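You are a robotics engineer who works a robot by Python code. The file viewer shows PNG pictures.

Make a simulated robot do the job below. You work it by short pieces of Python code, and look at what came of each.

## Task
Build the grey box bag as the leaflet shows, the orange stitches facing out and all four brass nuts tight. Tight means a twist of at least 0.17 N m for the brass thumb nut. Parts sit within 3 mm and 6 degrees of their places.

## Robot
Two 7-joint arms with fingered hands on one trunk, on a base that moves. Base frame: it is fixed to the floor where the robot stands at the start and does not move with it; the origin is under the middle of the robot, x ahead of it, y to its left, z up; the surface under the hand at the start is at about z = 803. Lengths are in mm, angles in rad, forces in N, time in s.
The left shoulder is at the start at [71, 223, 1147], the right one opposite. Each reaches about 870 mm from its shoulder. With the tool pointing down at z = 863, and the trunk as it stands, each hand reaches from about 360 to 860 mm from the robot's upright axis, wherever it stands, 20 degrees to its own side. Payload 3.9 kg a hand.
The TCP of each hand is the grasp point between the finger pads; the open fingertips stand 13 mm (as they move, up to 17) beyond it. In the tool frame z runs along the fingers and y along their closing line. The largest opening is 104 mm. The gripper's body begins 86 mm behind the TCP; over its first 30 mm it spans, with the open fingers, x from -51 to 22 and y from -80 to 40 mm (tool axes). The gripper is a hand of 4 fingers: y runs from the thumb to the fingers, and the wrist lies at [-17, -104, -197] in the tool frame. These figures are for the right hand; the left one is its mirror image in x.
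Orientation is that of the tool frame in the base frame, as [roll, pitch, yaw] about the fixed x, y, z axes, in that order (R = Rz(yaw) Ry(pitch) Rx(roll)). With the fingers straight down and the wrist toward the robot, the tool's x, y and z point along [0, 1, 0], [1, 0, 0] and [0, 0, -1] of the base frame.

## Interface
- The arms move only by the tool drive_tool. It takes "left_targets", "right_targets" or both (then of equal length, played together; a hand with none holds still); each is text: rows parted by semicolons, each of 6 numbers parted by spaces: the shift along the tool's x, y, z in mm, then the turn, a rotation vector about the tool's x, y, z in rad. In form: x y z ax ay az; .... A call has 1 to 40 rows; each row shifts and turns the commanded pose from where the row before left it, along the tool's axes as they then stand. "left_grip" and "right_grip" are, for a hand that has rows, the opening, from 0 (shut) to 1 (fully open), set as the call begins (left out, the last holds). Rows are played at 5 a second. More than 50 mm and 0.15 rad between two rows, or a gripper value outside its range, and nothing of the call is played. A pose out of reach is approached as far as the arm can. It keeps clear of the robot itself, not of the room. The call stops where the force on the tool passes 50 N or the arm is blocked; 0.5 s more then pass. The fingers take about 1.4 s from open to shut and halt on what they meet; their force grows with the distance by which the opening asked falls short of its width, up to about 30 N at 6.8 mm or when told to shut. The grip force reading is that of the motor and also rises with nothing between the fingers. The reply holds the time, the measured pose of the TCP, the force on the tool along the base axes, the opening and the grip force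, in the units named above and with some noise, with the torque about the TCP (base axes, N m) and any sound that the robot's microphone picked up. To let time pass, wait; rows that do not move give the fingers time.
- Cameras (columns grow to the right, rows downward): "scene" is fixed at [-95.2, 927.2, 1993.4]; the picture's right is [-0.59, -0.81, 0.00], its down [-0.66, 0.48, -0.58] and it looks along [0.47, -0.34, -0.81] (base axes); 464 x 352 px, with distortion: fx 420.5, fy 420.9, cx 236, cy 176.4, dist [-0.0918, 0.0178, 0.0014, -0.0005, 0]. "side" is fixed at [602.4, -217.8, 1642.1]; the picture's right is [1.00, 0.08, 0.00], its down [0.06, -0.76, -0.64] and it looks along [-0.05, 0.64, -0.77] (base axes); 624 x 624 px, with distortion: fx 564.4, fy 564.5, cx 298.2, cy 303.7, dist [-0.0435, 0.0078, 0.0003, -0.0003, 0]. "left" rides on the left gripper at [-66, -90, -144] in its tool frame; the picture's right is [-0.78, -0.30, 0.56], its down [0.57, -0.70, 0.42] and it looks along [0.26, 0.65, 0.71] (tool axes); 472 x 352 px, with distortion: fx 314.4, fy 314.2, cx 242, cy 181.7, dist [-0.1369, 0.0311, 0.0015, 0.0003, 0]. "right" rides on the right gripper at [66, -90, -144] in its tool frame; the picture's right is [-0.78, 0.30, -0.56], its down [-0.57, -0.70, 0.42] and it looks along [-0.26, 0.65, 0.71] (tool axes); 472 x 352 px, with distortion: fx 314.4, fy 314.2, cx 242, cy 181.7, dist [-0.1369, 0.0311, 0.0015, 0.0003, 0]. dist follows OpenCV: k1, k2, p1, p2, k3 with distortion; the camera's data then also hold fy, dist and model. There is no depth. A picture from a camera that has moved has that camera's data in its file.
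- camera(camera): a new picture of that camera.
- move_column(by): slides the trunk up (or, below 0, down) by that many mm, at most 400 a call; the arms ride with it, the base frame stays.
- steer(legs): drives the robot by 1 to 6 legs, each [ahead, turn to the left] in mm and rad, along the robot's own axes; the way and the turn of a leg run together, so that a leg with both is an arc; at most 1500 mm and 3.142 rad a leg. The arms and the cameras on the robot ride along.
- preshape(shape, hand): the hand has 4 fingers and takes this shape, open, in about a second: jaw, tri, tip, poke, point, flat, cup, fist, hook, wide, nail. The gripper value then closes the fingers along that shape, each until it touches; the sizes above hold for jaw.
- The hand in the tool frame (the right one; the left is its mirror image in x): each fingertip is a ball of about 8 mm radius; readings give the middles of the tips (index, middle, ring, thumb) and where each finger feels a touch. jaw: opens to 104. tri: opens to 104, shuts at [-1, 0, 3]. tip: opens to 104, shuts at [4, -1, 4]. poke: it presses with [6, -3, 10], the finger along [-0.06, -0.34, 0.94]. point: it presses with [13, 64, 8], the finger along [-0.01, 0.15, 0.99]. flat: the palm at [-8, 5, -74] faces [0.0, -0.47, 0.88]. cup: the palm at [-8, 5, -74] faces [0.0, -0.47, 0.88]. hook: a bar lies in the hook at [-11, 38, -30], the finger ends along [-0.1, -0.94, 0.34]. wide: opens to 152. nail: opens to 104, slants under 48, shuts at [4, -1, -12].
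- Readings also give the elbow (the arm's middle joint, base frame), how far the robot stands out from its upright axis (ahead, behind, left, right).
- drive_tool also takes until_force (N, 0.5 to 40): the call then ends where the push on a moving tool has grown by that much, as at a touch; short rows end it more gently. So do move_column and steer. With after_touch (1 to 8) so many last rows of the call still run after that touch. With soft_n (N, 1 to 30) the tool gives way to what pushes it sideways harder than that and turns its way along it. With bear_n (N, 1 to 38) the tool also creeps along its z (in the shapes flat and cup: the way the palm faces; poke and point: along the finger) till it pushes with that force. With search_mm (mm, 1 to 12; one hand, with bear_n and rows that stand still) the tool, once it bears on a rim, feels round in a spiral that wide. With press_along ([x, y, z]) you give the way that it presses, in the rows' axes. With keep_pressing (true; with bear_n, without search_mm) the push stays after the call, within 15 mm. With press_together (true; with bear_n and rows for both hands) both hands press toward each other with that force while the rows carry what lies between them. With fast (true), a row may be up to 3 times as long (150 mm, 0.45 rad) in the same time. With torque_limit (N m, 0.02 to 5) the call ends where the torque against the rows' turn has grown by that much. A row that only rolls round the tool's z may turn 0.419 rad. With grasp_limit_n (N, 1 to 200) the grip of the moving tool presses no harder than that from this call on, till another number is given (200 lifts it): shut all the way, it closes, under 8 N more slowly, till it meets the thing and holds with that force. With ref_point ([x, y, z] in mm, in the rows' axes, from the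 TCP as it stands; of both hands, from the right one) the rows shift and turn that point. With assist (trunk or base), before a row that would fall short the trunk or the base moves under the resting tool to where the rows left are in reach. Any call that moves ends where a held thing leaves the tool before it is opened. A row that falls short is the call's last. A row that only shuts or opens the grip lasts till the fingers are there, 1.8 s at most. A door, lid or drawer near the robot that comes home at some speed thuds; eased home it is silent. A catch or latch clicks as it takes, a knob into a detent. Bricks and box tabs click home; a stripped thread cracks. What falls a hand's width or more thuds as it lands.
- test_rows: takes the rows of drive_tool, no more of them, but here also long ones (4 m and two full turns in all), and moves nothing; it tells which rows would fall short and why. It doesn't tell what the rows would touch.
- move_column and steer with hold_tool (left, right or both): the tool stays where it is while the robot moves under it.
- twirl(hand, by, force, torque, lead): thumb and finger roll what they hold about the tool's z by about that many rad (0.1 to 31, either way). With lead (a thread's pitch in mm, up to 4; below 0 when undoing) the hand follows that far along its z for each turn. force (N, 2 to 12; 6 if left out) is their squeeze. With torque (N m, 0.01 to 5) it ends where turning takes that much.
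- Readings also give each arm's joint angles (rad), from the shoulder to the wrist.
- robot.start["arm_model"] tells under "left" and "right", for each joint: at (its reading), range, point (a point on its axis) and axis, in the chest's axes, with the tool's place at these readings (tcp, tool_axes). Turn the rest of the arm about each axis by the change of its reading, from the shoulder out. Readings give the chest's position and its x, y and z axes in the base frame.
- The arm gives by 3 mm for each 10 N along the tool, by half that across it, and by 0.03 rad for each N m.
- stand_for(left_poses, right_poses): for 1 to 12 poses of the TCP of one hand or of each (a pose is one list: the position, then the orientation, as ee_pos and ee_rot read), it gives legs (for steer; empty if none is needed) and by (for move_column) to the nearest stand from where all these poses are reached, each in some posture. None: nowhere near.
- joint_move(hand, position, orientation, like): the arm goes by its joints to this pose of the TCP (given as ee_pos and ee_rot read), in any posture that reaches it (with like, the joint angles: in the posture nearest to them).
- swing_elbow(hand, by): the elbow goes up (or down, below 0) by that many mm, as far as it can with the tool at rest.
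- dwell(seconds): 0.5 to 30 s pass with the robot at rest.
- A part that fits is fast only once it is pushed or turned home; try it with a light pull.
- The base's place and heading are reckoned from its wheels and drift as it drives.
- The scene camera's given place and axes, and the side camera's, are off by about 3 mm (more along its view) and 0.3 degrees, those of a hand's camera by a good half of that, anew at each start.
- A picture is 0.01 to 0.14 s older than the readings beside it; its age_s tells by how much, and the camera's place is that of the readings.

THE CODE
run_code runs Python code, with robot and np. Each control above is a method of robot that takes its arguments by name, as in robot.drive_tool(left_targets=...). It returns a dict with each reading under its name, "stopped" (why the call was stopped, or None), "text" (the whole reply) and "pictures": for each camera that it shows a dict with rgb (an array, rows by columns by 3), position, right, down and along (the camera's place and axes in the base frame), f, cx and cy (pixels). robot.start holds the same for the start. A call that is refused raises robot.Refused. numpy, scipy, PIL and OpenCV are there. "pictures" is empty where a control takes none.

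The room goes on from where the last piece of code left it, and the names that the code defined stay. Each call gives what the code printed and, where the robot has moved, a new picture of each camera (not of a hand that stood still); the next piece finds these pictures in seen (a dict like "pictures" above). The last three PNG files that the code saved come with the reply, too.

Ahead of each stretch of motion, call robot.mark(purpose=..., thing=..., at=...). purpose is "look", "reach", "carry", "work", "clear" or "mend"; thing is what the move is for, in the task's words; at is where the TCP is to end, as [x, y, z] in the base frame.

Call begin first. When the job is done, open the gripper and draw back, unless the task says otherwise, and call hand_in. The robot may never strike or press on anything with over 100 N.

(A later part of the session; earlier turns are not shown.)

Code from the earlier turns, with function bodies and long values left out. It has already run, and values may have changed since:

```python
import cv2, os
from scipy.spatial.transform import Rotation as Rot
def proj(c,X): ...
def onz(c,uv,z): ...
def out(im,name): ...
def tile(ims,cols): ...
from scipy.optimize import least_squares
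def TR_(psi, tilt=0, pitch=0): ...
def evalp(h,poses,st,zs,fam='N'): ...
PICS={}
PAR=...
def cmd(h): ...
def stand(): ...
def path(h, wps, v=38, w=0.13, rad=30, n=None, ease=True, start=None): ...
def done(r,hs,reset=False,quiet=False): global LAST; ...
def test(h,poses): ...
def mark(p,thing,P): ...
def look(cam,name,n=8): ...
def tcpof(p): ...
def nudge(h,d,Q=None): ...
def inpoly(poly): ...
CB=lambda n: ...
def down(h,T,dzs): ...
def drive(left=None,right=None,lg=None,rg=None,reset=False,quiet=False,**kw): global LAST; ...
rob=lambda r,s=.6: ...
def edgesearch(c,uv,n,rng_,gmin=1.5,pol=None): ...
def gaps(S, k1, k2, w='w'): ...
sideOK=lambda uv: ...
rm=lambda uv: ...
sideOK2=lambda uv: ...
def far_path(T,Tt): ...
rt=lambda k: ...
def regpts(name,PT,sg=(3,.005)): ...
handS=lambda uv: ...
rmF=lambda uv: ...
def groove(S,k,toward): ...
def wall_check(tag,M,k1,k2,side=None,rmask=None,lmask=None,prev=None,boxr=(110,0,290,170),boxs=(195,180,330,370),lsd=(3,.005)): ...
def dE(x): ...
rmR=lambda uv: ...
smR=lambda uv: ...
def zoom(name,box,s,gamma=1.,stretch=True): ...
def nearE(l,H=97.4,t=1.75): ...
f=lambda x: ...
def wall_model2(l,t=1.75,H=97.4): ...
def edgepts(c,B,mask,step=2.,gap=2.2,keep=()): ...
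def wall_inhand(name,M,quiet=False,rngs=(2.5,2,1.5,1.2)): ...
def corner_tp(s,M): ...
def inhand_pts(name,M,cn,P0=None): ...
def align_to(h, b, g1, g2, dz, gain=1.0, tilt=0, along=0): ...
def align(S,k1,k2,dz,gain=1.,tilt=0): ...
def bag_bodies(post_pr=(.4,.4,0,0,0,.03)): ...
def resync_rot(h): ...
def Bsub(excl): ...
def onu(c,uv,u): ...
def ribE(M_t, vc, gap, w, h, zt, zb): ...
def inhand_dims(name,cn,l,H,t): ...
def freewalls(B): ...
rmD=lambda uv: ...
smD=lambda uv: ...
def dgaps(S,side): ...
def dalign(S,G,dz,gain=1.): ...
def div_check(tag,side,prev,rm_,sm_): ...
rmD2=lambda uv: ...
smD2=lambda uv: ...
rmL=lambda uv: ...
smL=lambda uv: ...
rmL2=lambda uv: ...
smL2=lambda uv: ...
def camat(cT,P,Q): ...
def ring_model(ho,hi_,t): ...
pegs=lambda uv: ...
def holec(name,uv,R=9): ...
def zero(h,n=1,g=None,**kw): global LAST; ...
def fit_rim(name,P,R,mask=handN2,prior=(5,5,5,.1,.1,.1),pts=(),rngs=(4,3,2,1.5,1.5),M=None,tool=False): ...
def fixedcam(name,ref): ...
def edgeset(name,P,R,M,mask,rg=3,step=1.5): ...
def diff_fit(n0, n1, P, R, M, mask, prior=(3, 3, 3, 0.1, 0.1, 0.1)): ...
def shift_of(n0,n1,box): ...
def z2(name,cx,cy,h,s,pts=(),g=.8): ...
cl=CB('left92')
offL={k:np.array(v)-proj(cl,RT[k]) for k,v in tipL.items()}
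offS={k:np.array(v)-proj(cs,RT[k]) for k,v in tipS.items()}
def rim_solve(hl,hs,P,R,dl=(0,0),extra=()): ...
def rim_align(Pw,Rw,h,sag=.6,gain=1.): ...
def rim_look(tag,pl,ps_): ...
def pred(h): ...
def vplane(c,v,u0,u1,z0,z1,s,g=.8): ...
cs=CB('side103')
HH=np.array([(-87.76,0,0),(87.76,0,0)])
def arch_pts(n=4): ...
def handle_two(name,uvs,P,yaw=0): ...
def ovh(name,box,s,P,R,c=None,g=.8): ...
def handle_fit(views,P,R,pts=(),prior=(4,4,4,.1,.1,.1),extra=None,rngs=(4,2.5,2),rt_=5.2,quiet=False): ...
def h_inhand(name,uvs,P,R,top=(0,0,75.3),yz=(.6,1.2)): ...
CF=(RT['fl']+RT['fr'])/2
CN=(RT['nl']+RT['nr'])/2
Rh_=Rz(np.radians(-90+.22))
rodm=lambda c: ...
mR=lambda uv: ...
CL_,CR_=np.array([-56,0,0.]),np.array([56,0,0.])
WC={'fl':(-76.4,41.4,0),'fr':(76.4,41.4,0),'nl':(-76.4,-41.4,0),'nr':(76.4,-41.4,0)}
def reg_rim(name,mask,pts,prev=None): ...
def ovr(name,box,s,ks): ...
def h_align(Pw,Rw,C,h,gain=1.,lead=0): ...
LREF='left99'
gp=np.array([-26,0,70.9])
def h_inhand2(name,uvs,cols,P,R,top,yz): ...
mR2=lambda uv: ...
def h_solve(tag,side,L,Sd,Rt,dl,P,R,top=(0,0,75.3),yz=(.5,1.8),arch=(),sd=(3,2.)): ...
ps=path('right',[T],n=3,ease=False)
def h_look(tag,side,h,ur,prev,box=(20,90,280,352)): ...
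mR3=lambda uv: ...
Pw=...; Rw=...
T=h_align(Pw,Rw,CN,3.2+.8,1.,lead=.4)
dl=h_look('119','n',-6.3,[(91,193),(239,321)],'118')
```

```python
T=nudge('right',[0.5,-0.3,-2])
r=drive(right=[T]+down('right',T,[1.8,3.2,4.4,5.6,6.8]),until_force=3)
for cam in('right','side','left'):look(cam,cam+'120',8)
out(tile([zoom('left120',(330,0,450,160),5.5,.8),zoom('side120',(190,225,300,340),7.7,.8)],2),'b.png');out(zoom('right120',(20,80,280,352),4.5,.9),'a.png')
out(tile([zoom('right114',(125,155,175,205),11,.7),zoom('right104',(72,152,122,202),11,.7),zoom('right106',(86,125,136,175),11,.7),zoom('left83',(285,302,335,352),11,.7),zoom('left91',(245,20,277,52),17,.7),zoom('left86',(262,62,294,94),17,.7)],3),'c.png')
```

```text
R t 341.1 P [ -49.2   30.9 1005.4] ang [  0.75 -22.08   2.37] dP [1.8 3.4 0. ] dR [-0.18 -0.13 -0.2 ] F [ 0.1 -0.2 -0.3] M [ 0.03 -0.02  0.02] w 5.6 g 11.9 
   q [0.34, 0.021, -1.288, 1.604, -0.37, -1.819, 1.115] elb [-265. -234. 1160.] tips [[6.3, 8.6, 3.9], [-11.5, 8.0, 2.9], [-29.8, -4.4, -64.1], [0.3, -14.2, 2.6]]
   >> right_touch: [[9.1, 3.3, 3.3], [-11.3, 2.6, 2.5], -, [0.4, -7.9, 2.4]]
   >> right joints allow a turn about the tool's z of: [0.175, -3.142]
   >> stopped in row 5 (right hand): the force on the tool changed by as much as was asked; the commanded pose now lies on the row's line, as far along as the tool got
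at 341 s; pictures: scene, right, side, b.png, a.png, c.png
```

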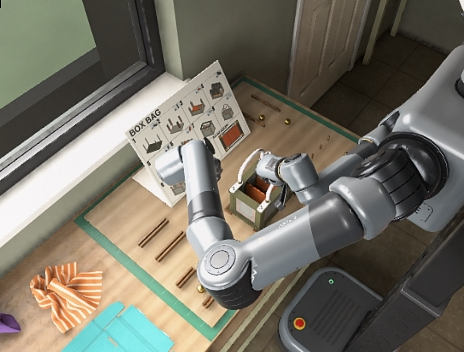

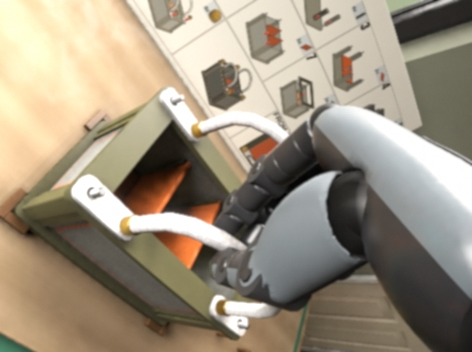

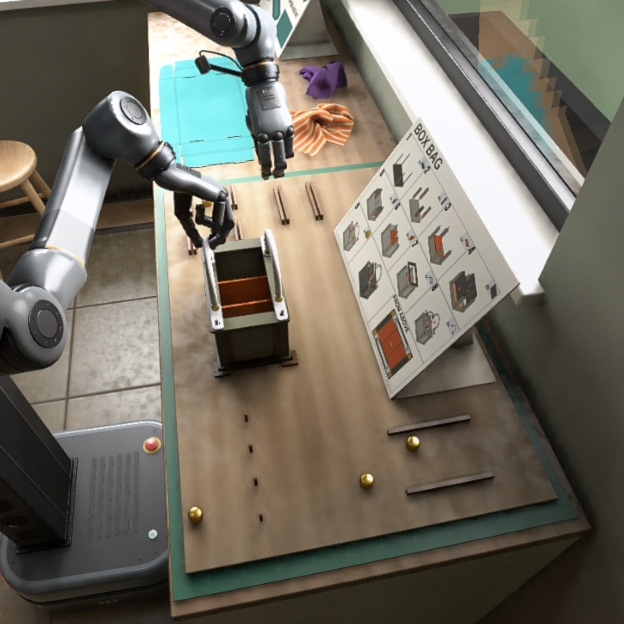

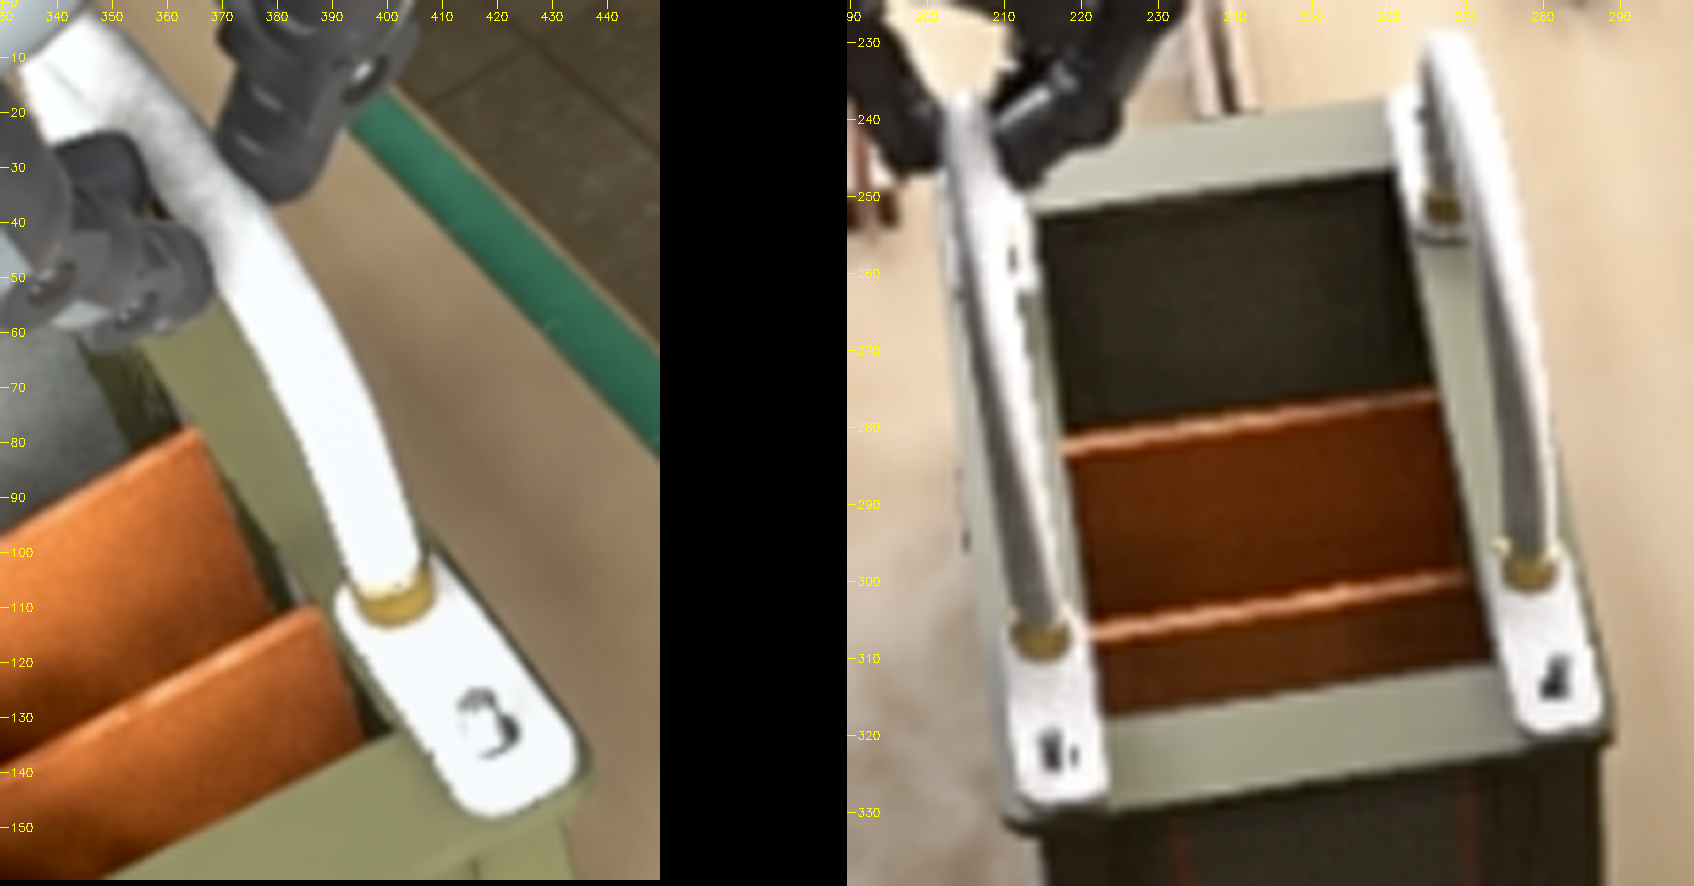

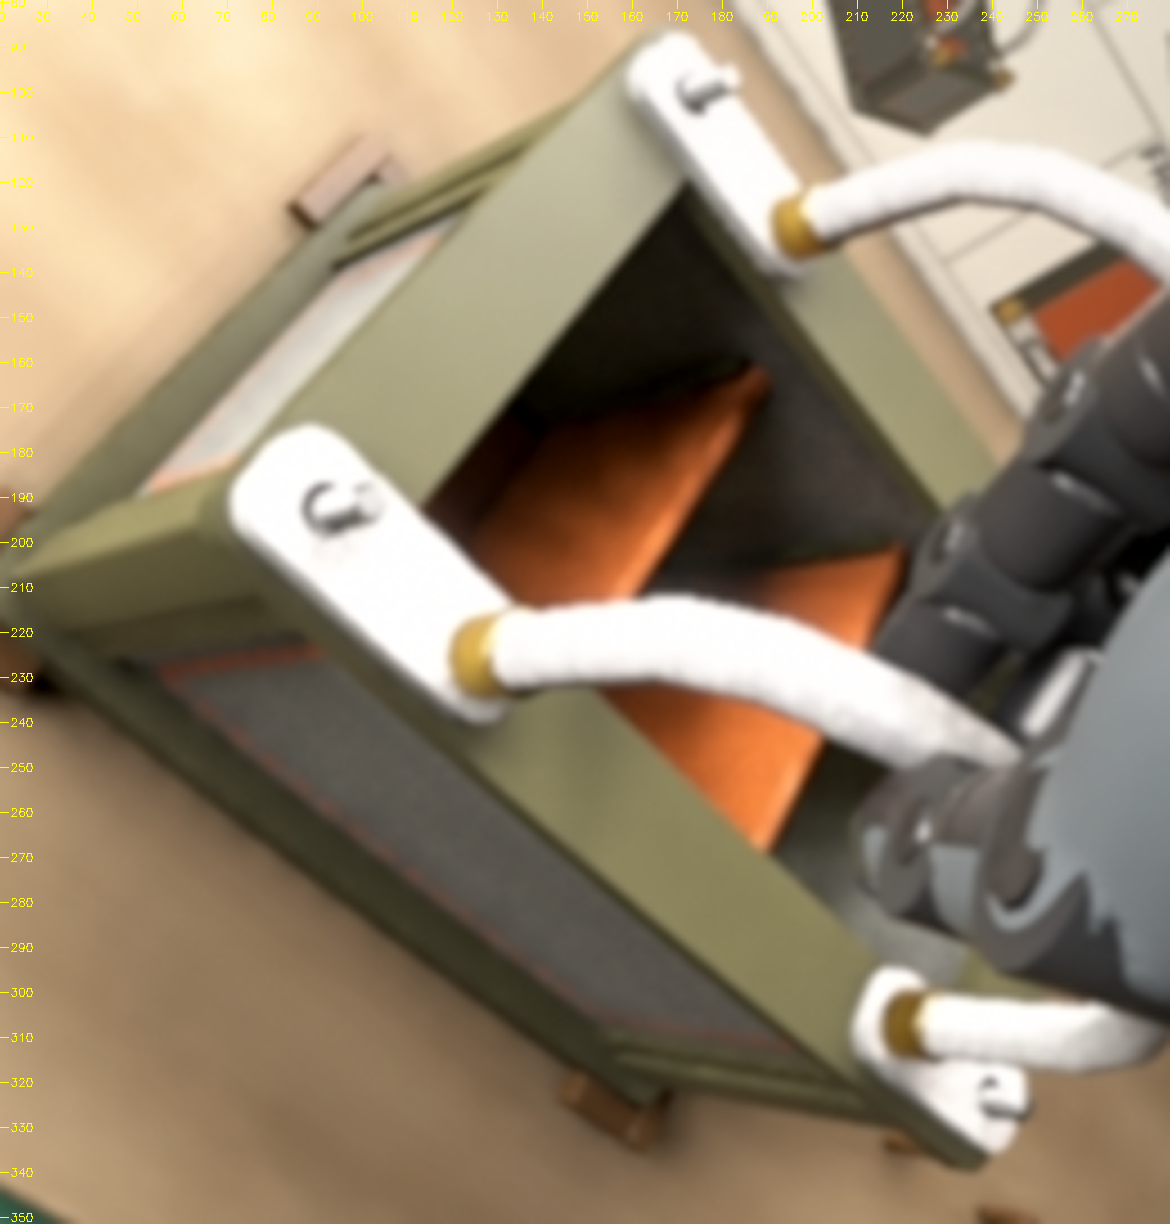

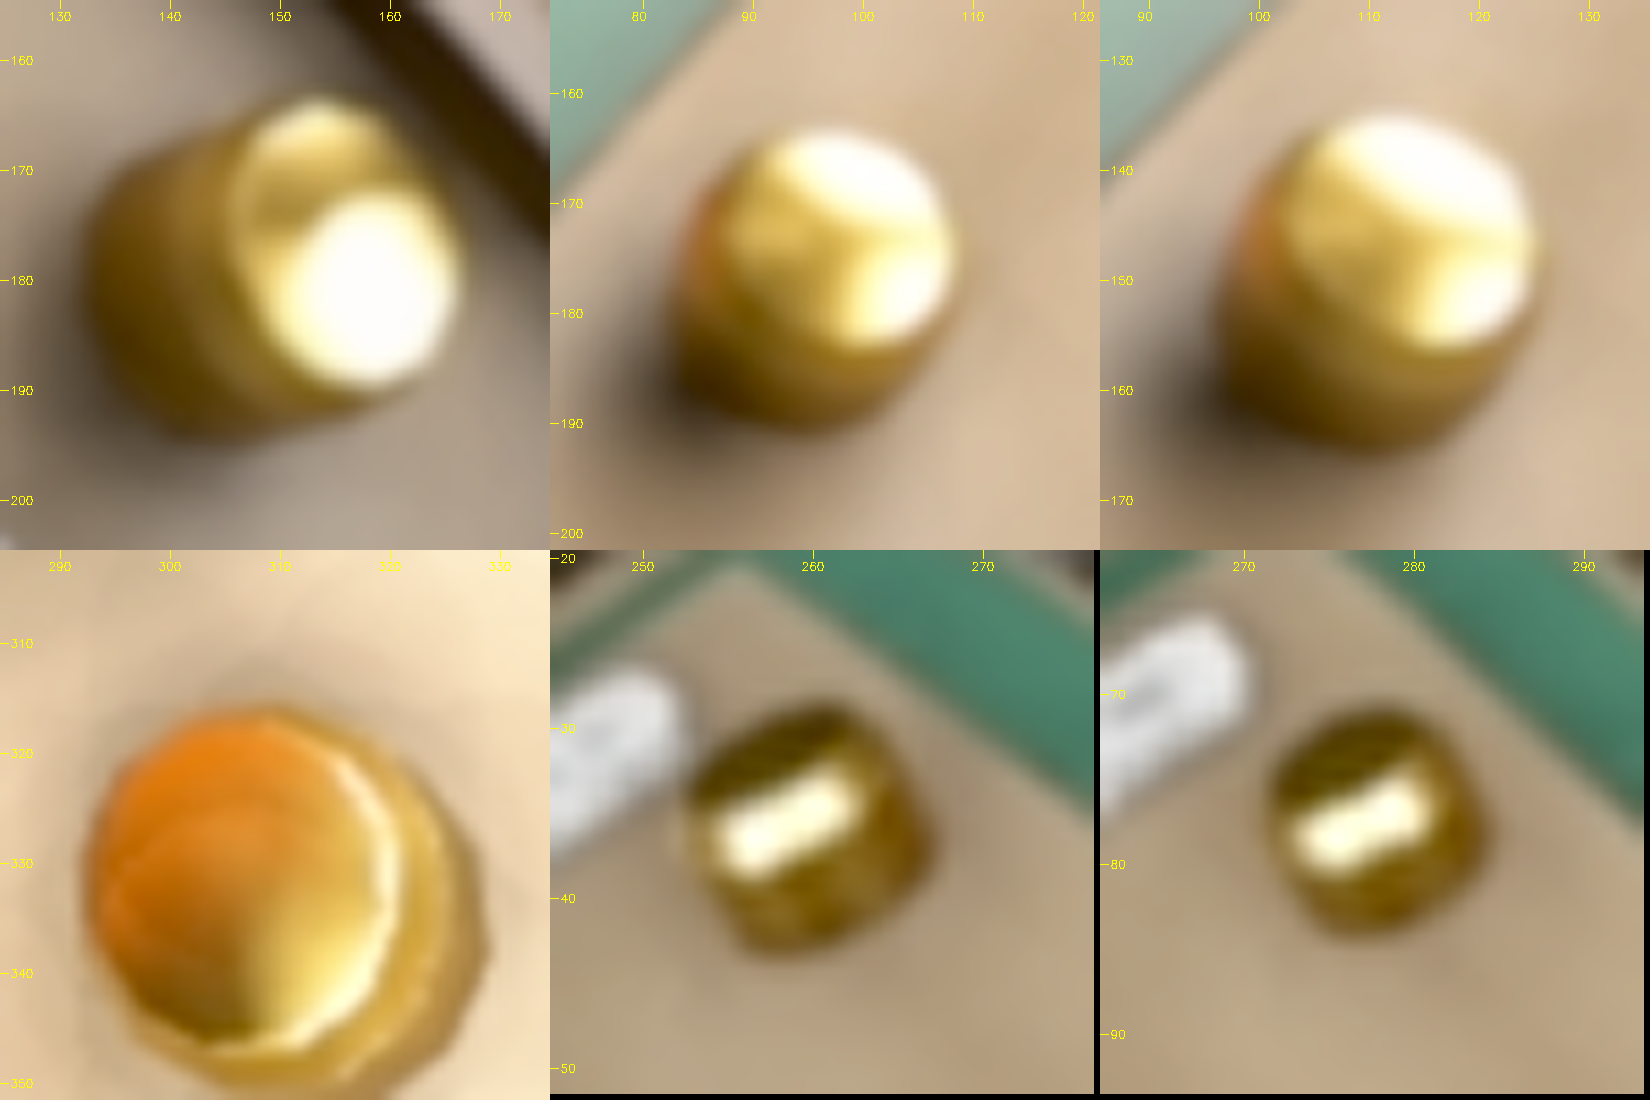

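```python
from scipy.spatial import ConvexHull
ND=np.array([10.9,10.,9.8,16.])   # radius, height of the straight part, top radius, height
def nut_sil(c,P,R,D,n=40):
    a=np.linspace(0,2*np.pi,48,endpoint=False);X=np.concatenate([np.c_[r*np.cos(a),r*np.sin(a),0*a+z] for r,z in((D[0],0),(D[0],D[1]),(D[2],D[3]))])
    u=proj(c,X@R.T+P);a=np.linspace(0,2*np.pi,n,endpoint=False);N=np.c_[np.cos(a),np.sin(a)];s=u@N.T
    return N,s.max(0),u[s.argmax(0)],u
def nut_outline(c,P,R,D,step=1.6):
    N,s,q,u=nut_sil(c,P,R,D);h=u[ConvexHull(u).vertices];h=np.r_[h,h[:1]];L=np.r_[0,np.cumsum(np.linalg.norm(np.diff(h,axis=0),axis=1))];t=np.arange(0,L[-1],step)
    f=lambda t:np.c_[np.interp(t%L[-1],L,h[:,0]),np.interp(t%L[-1],L,h[:,1])];p=f(t);d=f(t+.8)-f(t-.8);d/=np.linalg.norm(d,axis=1)[:,None];return p,np.c_[d[:,1],-d[:,0]]
def nut_pts(c,P,R,D):
    a=np.linspace(0,2*np.pi,48,endpoint=False);return proj(c,np.concatenate([np.c_[r*np.cos(a),r*np.sin(a),0*a+z] for r,z in((D[0],0),(D[0],D[1]),(D[2],D[3]))])@R.T+P)
def nut_fit(views,P,R=np.eye(3),D=None,prior=(5,5,1,1e-4,1e-4),dprior=None,rngs=(3,2,1.5),quiet=False):
    D0=ND if D is None else D;pr=np.r_[prior,dprior if dprior is not None else [1e-4]*4]
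    st=lambda x:(P+x[:3],R@Rot.from_rotvec([x[3],x[4],0]).as_matrix(),D0+x[5:]);x=np.zeros(9)
    for rg in rngs:
        E=[]
        for c,mask,w in views:
            p,n=nut_outline(c,*st(x));ok=(mask(p) if mask else np.ones(len(p),bool))&(p[:,0]>4)&(p[:,1]>4)&(p[:,0]<c['rgb'].shape[1]-5)&(p[:,1]<c['rgb'].shape[0]-5);p,n=p[ok],n[ok];o,ww=edgesearch(c,p,n,rg);E.append((c,p+n*o[:,None],n,ww*w))
        er=lambda x:[((nut_pts(c,*st(x))@n.T).max(0)-(q*n).sum(1)) for c,q,n,w in E]
        s=least_squares(lambda x:np.concatenate([rob(e)*d[3] for e,d in zip(er(x),E)]+[x/pr]),x,x_scale=pr);x=s.x
    if not quiet:print('nut',st(x)[0],'tilt',np.degrees(x[3:5]),'D',st(x)[2],'med',[np.median(np.abs(e)).round(2) for e in er(x)],'sd',np.sqrt(np.diag(np.linalg.inv(s.jac.T@s.jac)))[:5]*[1,1,1,57,57])
    return st(x)
def ovn(name,c,P,R=np.eye(3),D=None,h=26,s=9,g=.7,pts=()):
    D=ND if D is None else D;p,n=nut_outline(c,P,R,D);m=p.mean(0).astype(int);H,W=c['rgb'].shape[:2];m=np.clip(m,h,[W-h,H-h]);im=z2(name,m[0],m[1],h,s,pts,g)
    for q in (p-m+h+.5)*s-.5:cv2.circle(im,(int(round(q[0])),int(round(q[1]))),1,(255,0,255),-1)
    return im
ims=[]
for nm,uv in(('right114',(149,179)),('right106',(111,150.5)),('right104',(95.5,177)),('left83',(310,335)),('left91',(260,36))):
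    c=CB(nm);P=onz(c,np.array(uv,float),823.)-[0,0,8]
    P,R,D=nut_fit([(c,None,1)],P,prior=(5,5,.3,1e-4,1e-4),dprior=(1,1,1,2));ims.append(ovn(nm,c,P,R,D))
out(tile(ims,3),'a.png')
zs=[1300,1340,1380,1427,1480];st_=stand()[0]
print('right picks');m,q,_=evalp('right',[((223.5,-292.4,821),(p,0)) for p in(0,30,60)]+[((135.7,-338.3,821),(p,0)) for p in(0,40)]+[((-122.5,-342,821),(p,0)) for p in(0,45,90)],st_,zs);print(m.round(2))
print('right rods');m,q,_=evalp('right',[((52,-86,945),(p,0)) for p in(-35,-10,10)]+[((-54,-87,945),(p,0)) for p in(-35,-10,10)]+[((-54,89,945),(p,0)) for p in(45,150,170,190)],st_,zs);print(m.round(2))
print('left');m,q,_=evalp('left',[((51,89,945),(p,0)) for p in(-10,10,35)]+[((-54,89,945),(p,0)) for p in(-10,10,35)]+[((-122.5,-342,821),(p,0)) for p in(-45,-65,-90)]+[((-48.6,356,821),(p,0)) for p in(0,-45)],st_,zs);print(m.round(2))
```

```text
nut [ 224.36 -297.18  814.99] tilt [-0. -0.] D [10.43 10.    9.34 13.66] med [np.float64(0.17)] sd [0.24 0.35 0.3  0.01 0.01]
nut [-123.32 -344.58  814.99] tilt [ 0. -0.] D [10.51  9.97  8.74 14.88] med [np.float64(0.19)] sd [0.17 0.43 0.3  0.01 0.01]
nut [-122.46 -345.95  815.  ] tilt [ 0. -0.] D [10.44  9.98  8.94 15.16] med [np.float64(0.16)] sd [0.19 0.43 0.3  0.01 0.01]
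nut [-43.14 357.65 814.99] tilt [0. 0.] D [10.47  9.9   9.14 15.16] med [np.float64(0.18)] sd [0.22 0.29 0.3  0.01 0.01]
nut [-119.56 -334.91  815.02] tilt [ 0. -0.] D [10.41  9.96  9.39 14.31] med [np.float64(0.18)] sd [0.49 1.41 0.3  0.01 0.01]
right picks
[[ 1.05  0.96  0.87  0.48 -1.  ]
 [ 1.11  1.    0.76 -1.   -1.  ]
 [ 0.77 -1.   -1.   -1.   -1.  ]
 [ 0.89  1.03  1.09  0.97  0.69]
 [ 0.99  1.13  1.19  0.93 -1.  ]
 [ 0.36  0.49  0.64  0.68  0.7 ]
 [ 0.37  0.47  0.6   0.75 -1.  ]
 [ 0.47  0.59  0.72  0.9   1.1 ]]
right rods
[[ 0.24  0.32  0.4   0.5   0.52]
 [ 0.4   0.5   0.61  0.73  0.72]
 [ 0.4   0.5   0.61  0.75  0.84]
 [ 0.3   0.37  0.43  0.49  0.53]
 [ 0.32  0.39  0.48  0.61  0.77]
 [ 0.18  0.27  0.38  0.52  0.7 ]
 [ 0.45  0.54  0.65  0.7   0.65]
 [ 0.67  0.66  0.61  0.53  0.4 ]
 [ 0.52  0.54  0.49  0.39  0.2 ]
 [ 0.39  0.41  0.36  0.24 -1.  ]]
left
[[ 0.28  0.38  0.49  0.63  0.82]
 [ 0.33  0.43  0.54  0.68  0.86]
 [ 0.24  0.36  0.46  0.57  0.67]
 [ 0.04  0.14  0.26  0.41  0.6 ]
 [ 0.14  0.22  0.32  0.46  0.65]
 [ 0.3   0.38  0.47  0.59  0.69]
 [ 0.22  0.18  0.11 -1.   -1.  ]
 [ 0.29  0.24  0.17  0.03 -1.  ]
 [ 0.31  0.25  0.16 -1.   -1.  ]
 [ 0.55  0.67  0.76  0.81  0.88]
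 [ 0.6   0.71  0.84  0.99  1.05]]
at 341 s; pictures: a.png
```

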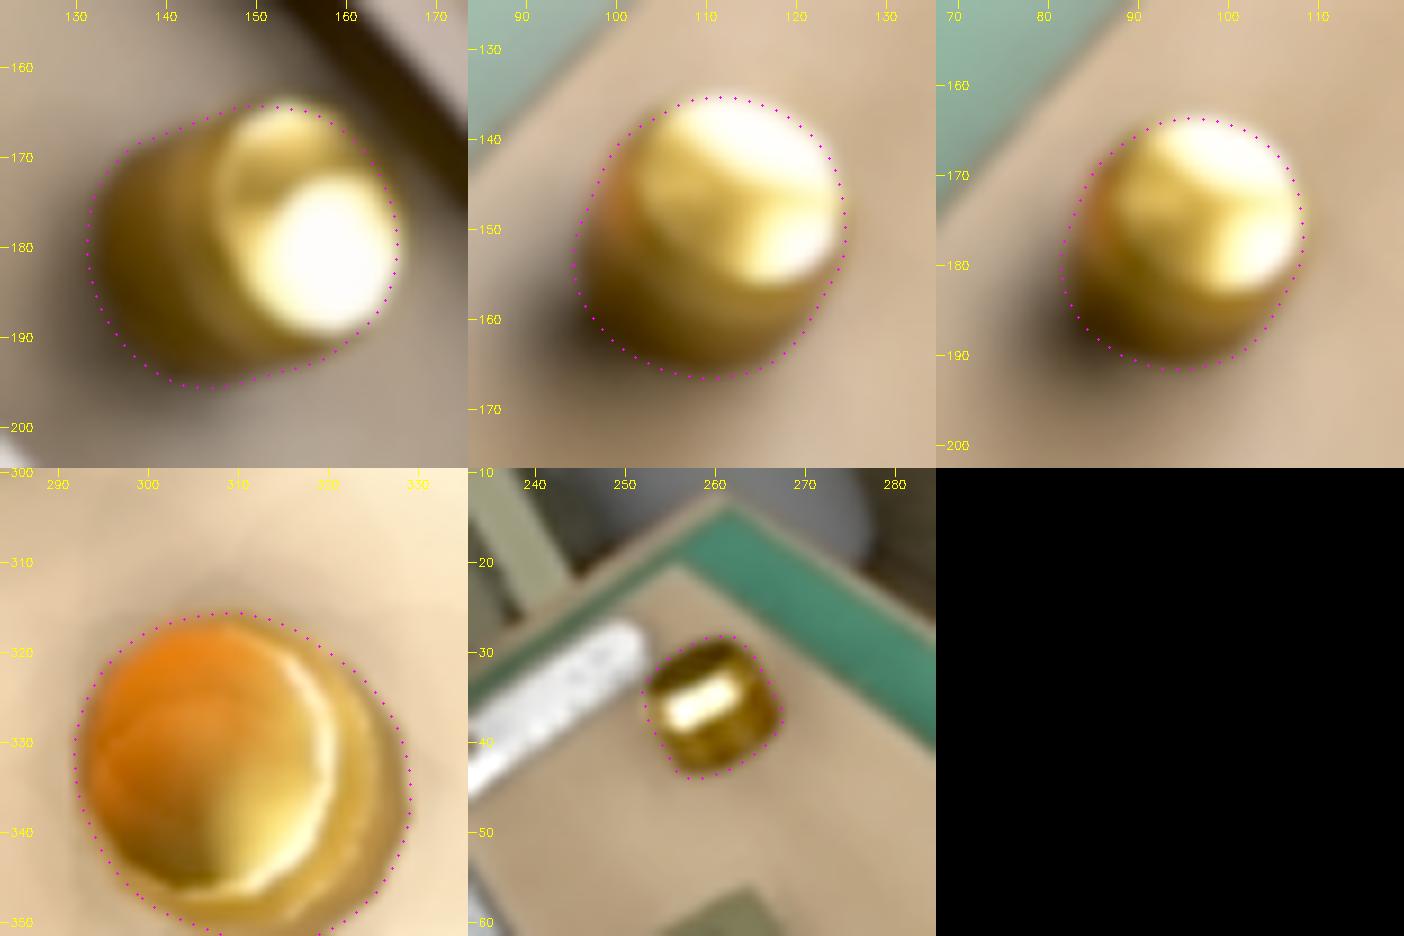

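```python
ND=np.array([10.45,10.,9.1,14.7]);tpR=np.array([4.1,-0.7,0])
P0,Q0=cmd('right')
Pc=P0+[-8,-40,62];Qc=TR_(0,-10)
mark('clear','second handle',Pc)
r=drive(right=[(P0+[0,0,0.3],Q0)],rg=0.32,quiet=True)
r=drive(right=path('right',[(P0+[0,6,30],Q0),(Pc,Qc)],rad=14),quiet=True)
Qn=TR_(-5);N4=np.array([-122.6,-343.,815.7]);Pa=N4+[0,0,46]-Qn@tpR+[-1,-3,0]
mark('reach','brass nut 1',Pa-[0,0,33])
r=done(robot.preshape(shape='tip',hand='right'),['right'],quiet=True)
ps=path('right',[(np.array([-100,-200,1040.]),TR_(-3)),(Pa+[0,8,60],Qn),(Pa,Qn)],rad=[70,40,0]);print(len(ps));test('right',ps)
r=drive(right=ps,rg=0.34)
for cam in('right','side','left'):look(cam,cam+'121',8)
c=CB('right121');out(ovn('right121',c,N4,h=60,s=7),'a.png');out(tile([zoom('left121',(230,0,460,220),4,.8),zoom('side121',(190,220,300,340),7.3,.8)],2),'b.png')
```

```text
14
every row is in reach
right fingertips at the last pose, as now bent (base frame): [[476.0, 74.0, 860.0], [420.0, 40.0, 906.0], [419.0, 21.0, 917.0], [362.0, 41.0, 862.0]]
R t 348.3 P [-126.  -344.6  862.6] ang [-4.88  0.11  0.26] dP [-2.8  5.6  0.9] dR [0.14 0.25 0.12] F [-0.5  0.2  0.8] M [-0.02  0.01 -0.02] w 35.0 g 0.1 
   q [-0.478, 0.96, -0.684, 1.84, -0.496, -0.534, 1.471] elb [-475. -478. 1268.] tips [[8.5, 23.6, 4.1], [-10.9, -3.1, -45.9], [-30.0, -7.3, -54.2], [0.5, -27.2, 3.6]]
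   >> right joints allow a turn about the tool's z of: [2.793, -5.76]
at 348 s; pictures: scene, right, side, a.png, b.png
```

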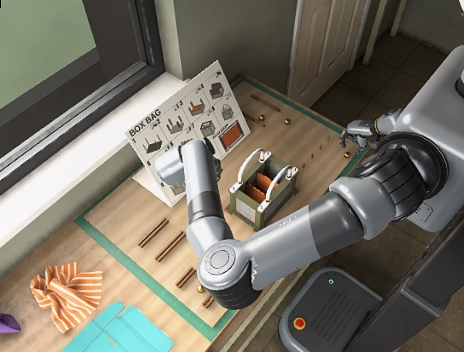

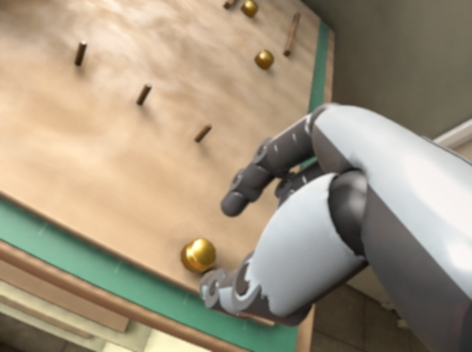

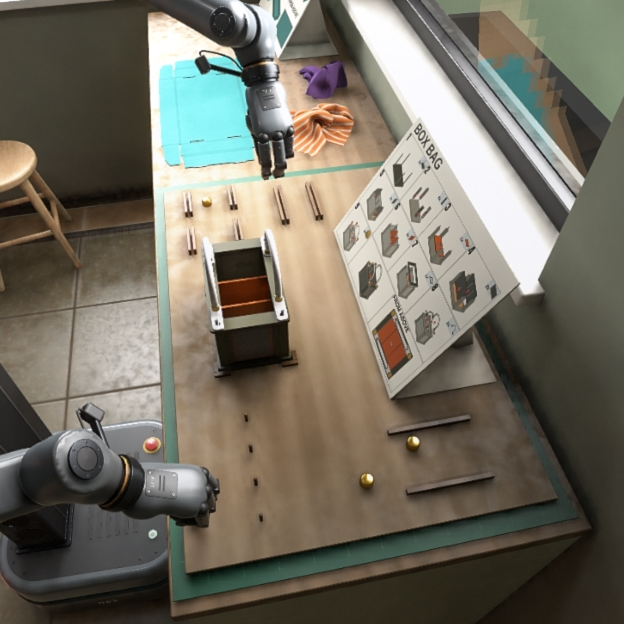

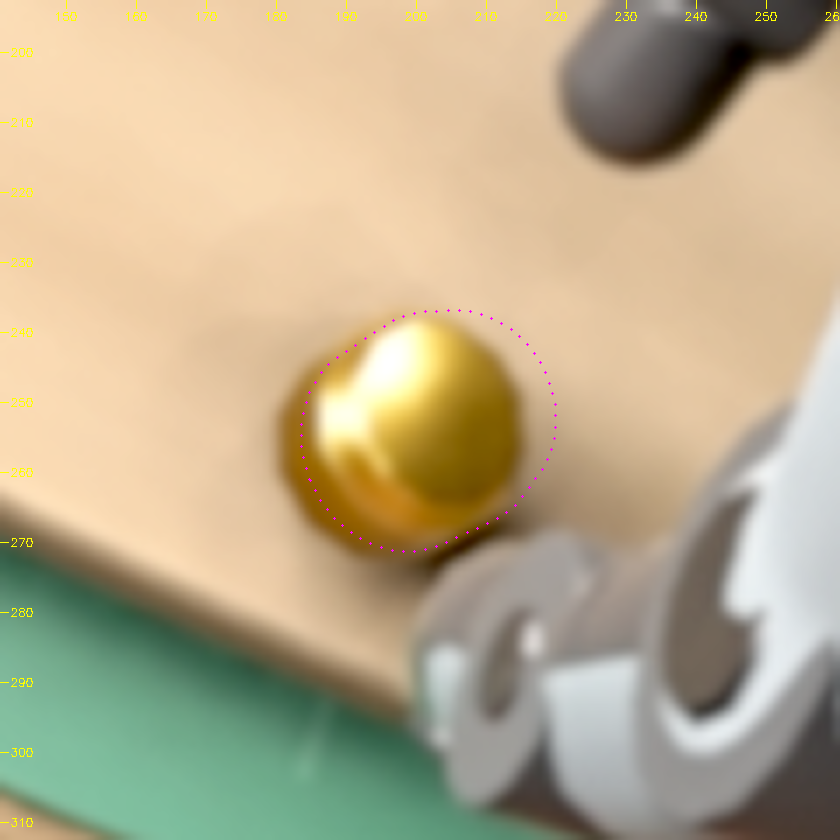

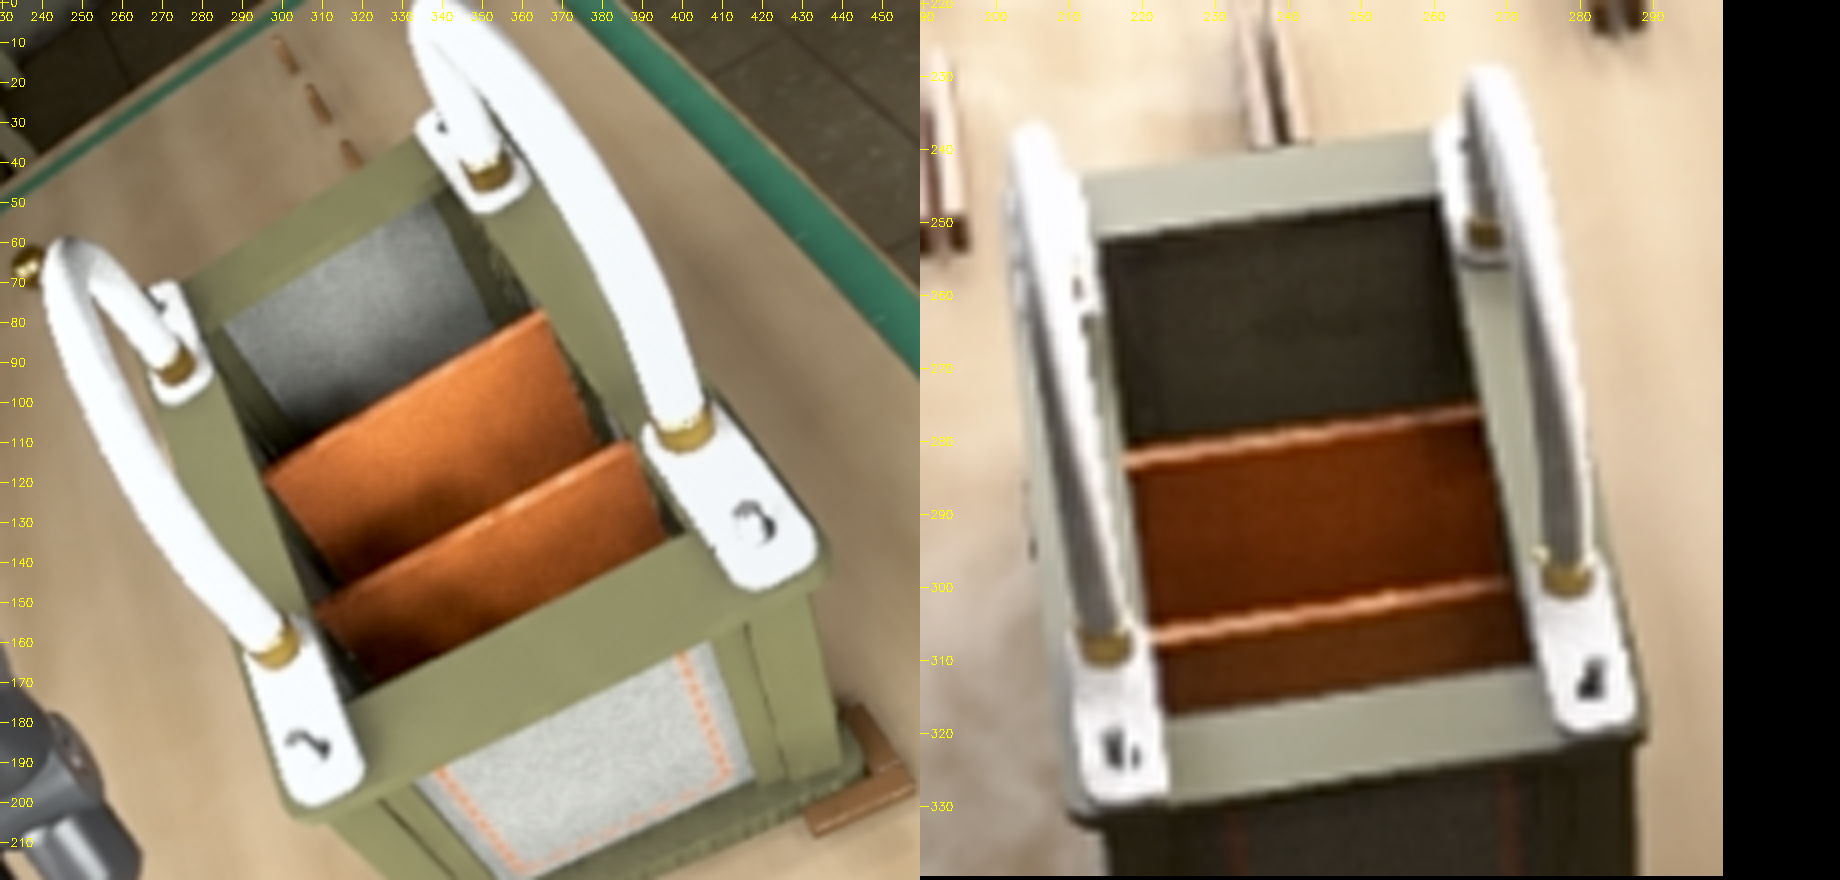

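```python
def nut_find(h,name,N,zb=813.,mask=None,sz=1.5):
    c=CB(name);u=proj(c,N+[0,0,7])
    f=PICS[name]['rgbf'].astype(float);br=((f[...,1]-f[...,2])/(f[...,1]+20)>.45)|(f.min(2)>235);yy,xx=np.mgrid[:f.shape[0],:f.shape[1]];br&=np.hypot(xx-u[0],yy-u[1])<26
    u=np.array([xx[br].mean(),yy[br].mean()]);P=onz(c,u,zb+7.3)-[0,0,7.3]
    P,R,D=nut_fit([(c,mask,1)],P,prior=(4,4,sz,1e-4,1e-4),rngs=(4,3,2,1.5));Pt,Qt=tcpof(PICS[name]);g=(P-Pt)@Qt;print('nut base in tool',g);return P,g
thumbO=inpoly([(196,352),(196,278),(206,266),(228,264),(250,245),(262,215),(330,160),(472,150),(472,352)])
Pn,g=nut_find('right','right121',N4,mask=lambda uv:~thumbO(uv))
out(ovn('right121',CB('right121'),Pn,h=30,s=12),'a.png')
```

```text
nut [-123.14 -342.    812.23] tilt [-0. -0.] D [10.45 10.    9.1  14.7 ] med [np.float64(0.32)] sd [0.53 0.42 1.11 0.01 0.01]
nut base in tool [ 3.3   1.97 49.09]
at 348 s; pictures: a.png
```

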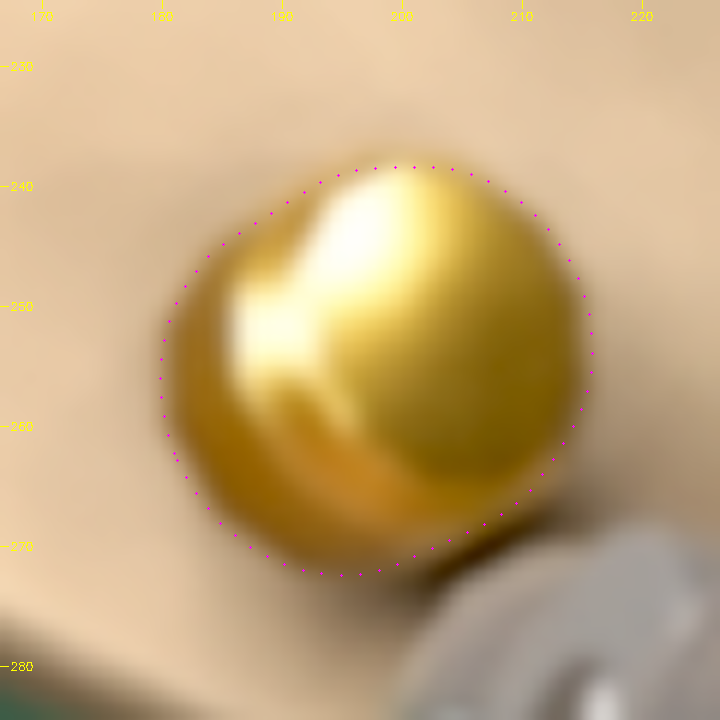

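```python
def nut_down(h,g,tp,zt=12.3):
    P0,Q0=cmd(h);d=g-[tp[0],tp[1],zt];T=(P0+Q0@d,Q0)
    return drive(**{h:path(h,[(P0+Q0@[d[0],d[1],d[2]*.5],Q0),T],v=20,rad=8)},until_force=2)
tpR=np.array([4.3,-1.0,0])
r=nut_down('right',g,tpR)
look('right','right122',8)
Pn,g=nut_find('right','right122',Pn,zb=Pn[2],mask=lambda uv:~thumbO(uv)&(np.hypot(uv[:,0]-232,uv[:,1]-204)>14))
out(ovn('right122',CB('right122'),Pn,h=50,s=8),'a.png')
```

```text
R t 350.1 P [-120.1 -347.8  825. ] ang [-4.88  0.11  0.26] dP [0.3 3.6 0.1] dR [0.14 0.25 0.12] F [-0.5  0.2  0.4] M [ 0.   -0.02  0.  ] w 35.0 g 0.1 
   q [-0.436, 0.85, -0.682, 1.676, -0.557, -0.457, 1.475] elb [-471. -460. 1242.] tips [[8.5, 23.6, 4.1], [-10.9, -3.1, -45.9], [-30.0, -7.3, -54.2], [0.5, -27.2, 3.6]]
   >> right joints allow a turn about the tool's z of: [3.142, -5.76]
nut [-121.12 -343.22  810.36] tilt [-0. -0.] D [10.45 10.    9.1  14.7 ] med [np.float64(0.37)] sd [0.51 0.39 0.9  0.01 0.01]
nut base in tool [ 4.59 -1.6  14.92]
at 350 s; pictures: scene, right, side, a.png
```

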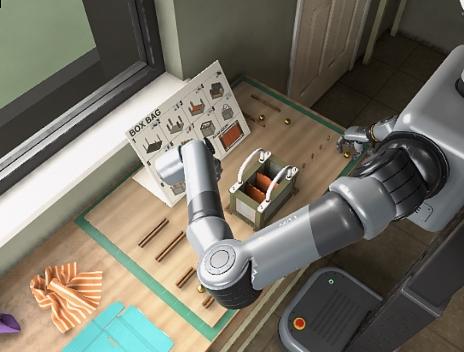

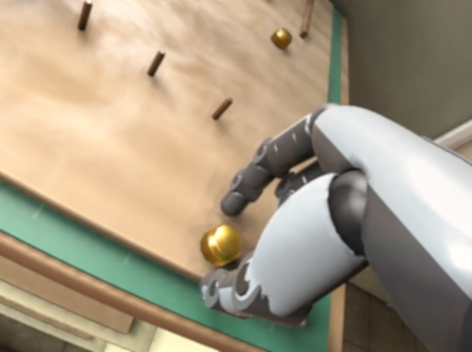

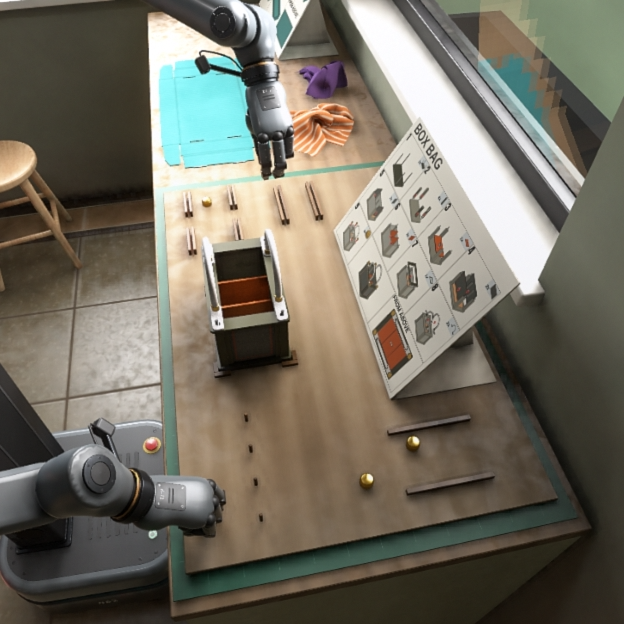

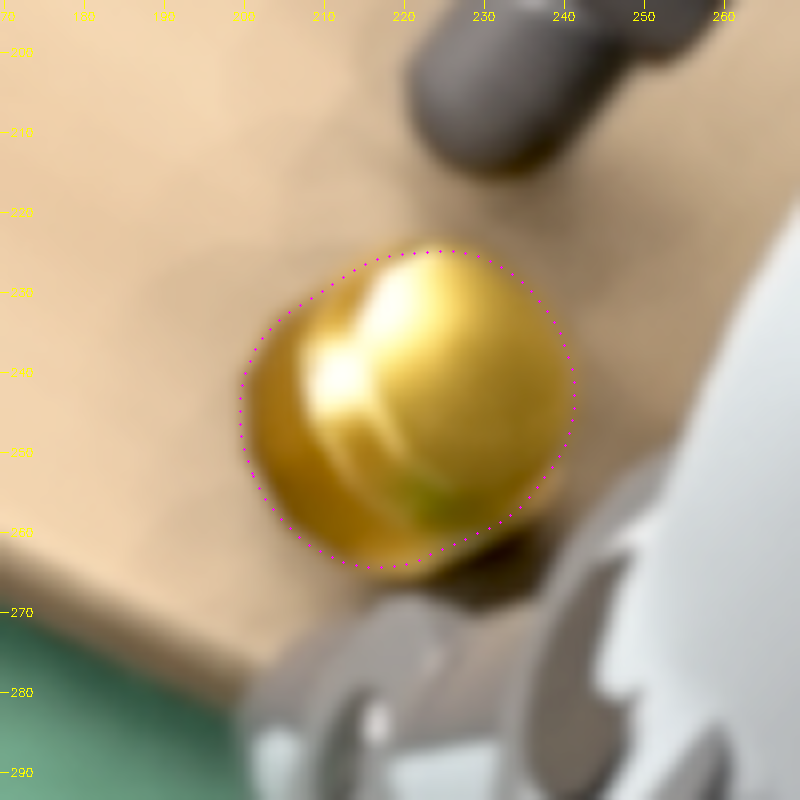

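```python
T=cmd('right')
r=drive(right=down('right',T,[1,2,3,4]),until_force=1.5)
r=drive(right=[nudge('right',[0,0,.5])],rg=0,grasp_limit_n=8,quiet=True)
r=zero('right',1)
look('right','right123',8)
out(z2('right123',222,240,50,8),'a.png')
```

```text
R t 351.3 P [-121.3 -348.4  825.9] ang [-4.88  0.11  0.26] dP [-0.9  3.   1. ] dR [0.14 0.25 0.12] F [ 0.5 -0.4 -0.1] M [-0.01 -0.01 -0.01] w 35.2 g 0.1 
   q [-0.44, 0.848, -0.679, 1.674, -0.559, -0.456, 1.477] elb [-475. -458. 1241.] tips [[8.5, 23.6, 4.1], [-10.9, -3.1, -45.9], [-30.0, -7.3, -54.2], [0.5, -27.2, 3.6]]
   >> right_touch: [[13.3, 24.2, 12.5], -, -, -]
   >> right joints allow a turn about the tool's z of: [2.793, -5.76]
   >> stopped in row 3 (right hand): the force on the tool changed by as much as was asked; the commanded pose now lies on the row's line, as far along as the tool got
R t 353.5 P [-120.5 -348.   825.6] ang [-4.88  0.11  0.26] dP [-0.2  3.4  0.2] dR [0.14 0.25 0.12] F [0.5 0.6 0.7] M [ 0.01  0.01 -0.02] w 16.7 g 8.1 
   q [-0.44, 0.85, -0.679, 1.676, -0.559, -0.456, 1.475] elb [-473. -458. 1244.] tips [[8.4, 14.6, 3.3], [-10.9, -3.9, -55.0], [-29.6, -6.1, -62.4], [-0.3, -17.3, 1.5]]
   >> left_mean force: [0.19, 0.26, 0.13]
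   >> right_mean force: [-0.13, -0.05, 0.37]
   >> right_touch: [[5.8, 10.0, 2.5], -, -, [2.7, -10.1, 0.7]]
   >> right joints allow a turn about the tool's z of: [2.967, -5.76]
at 353 s; pictures: scene, right, side, a.png
```

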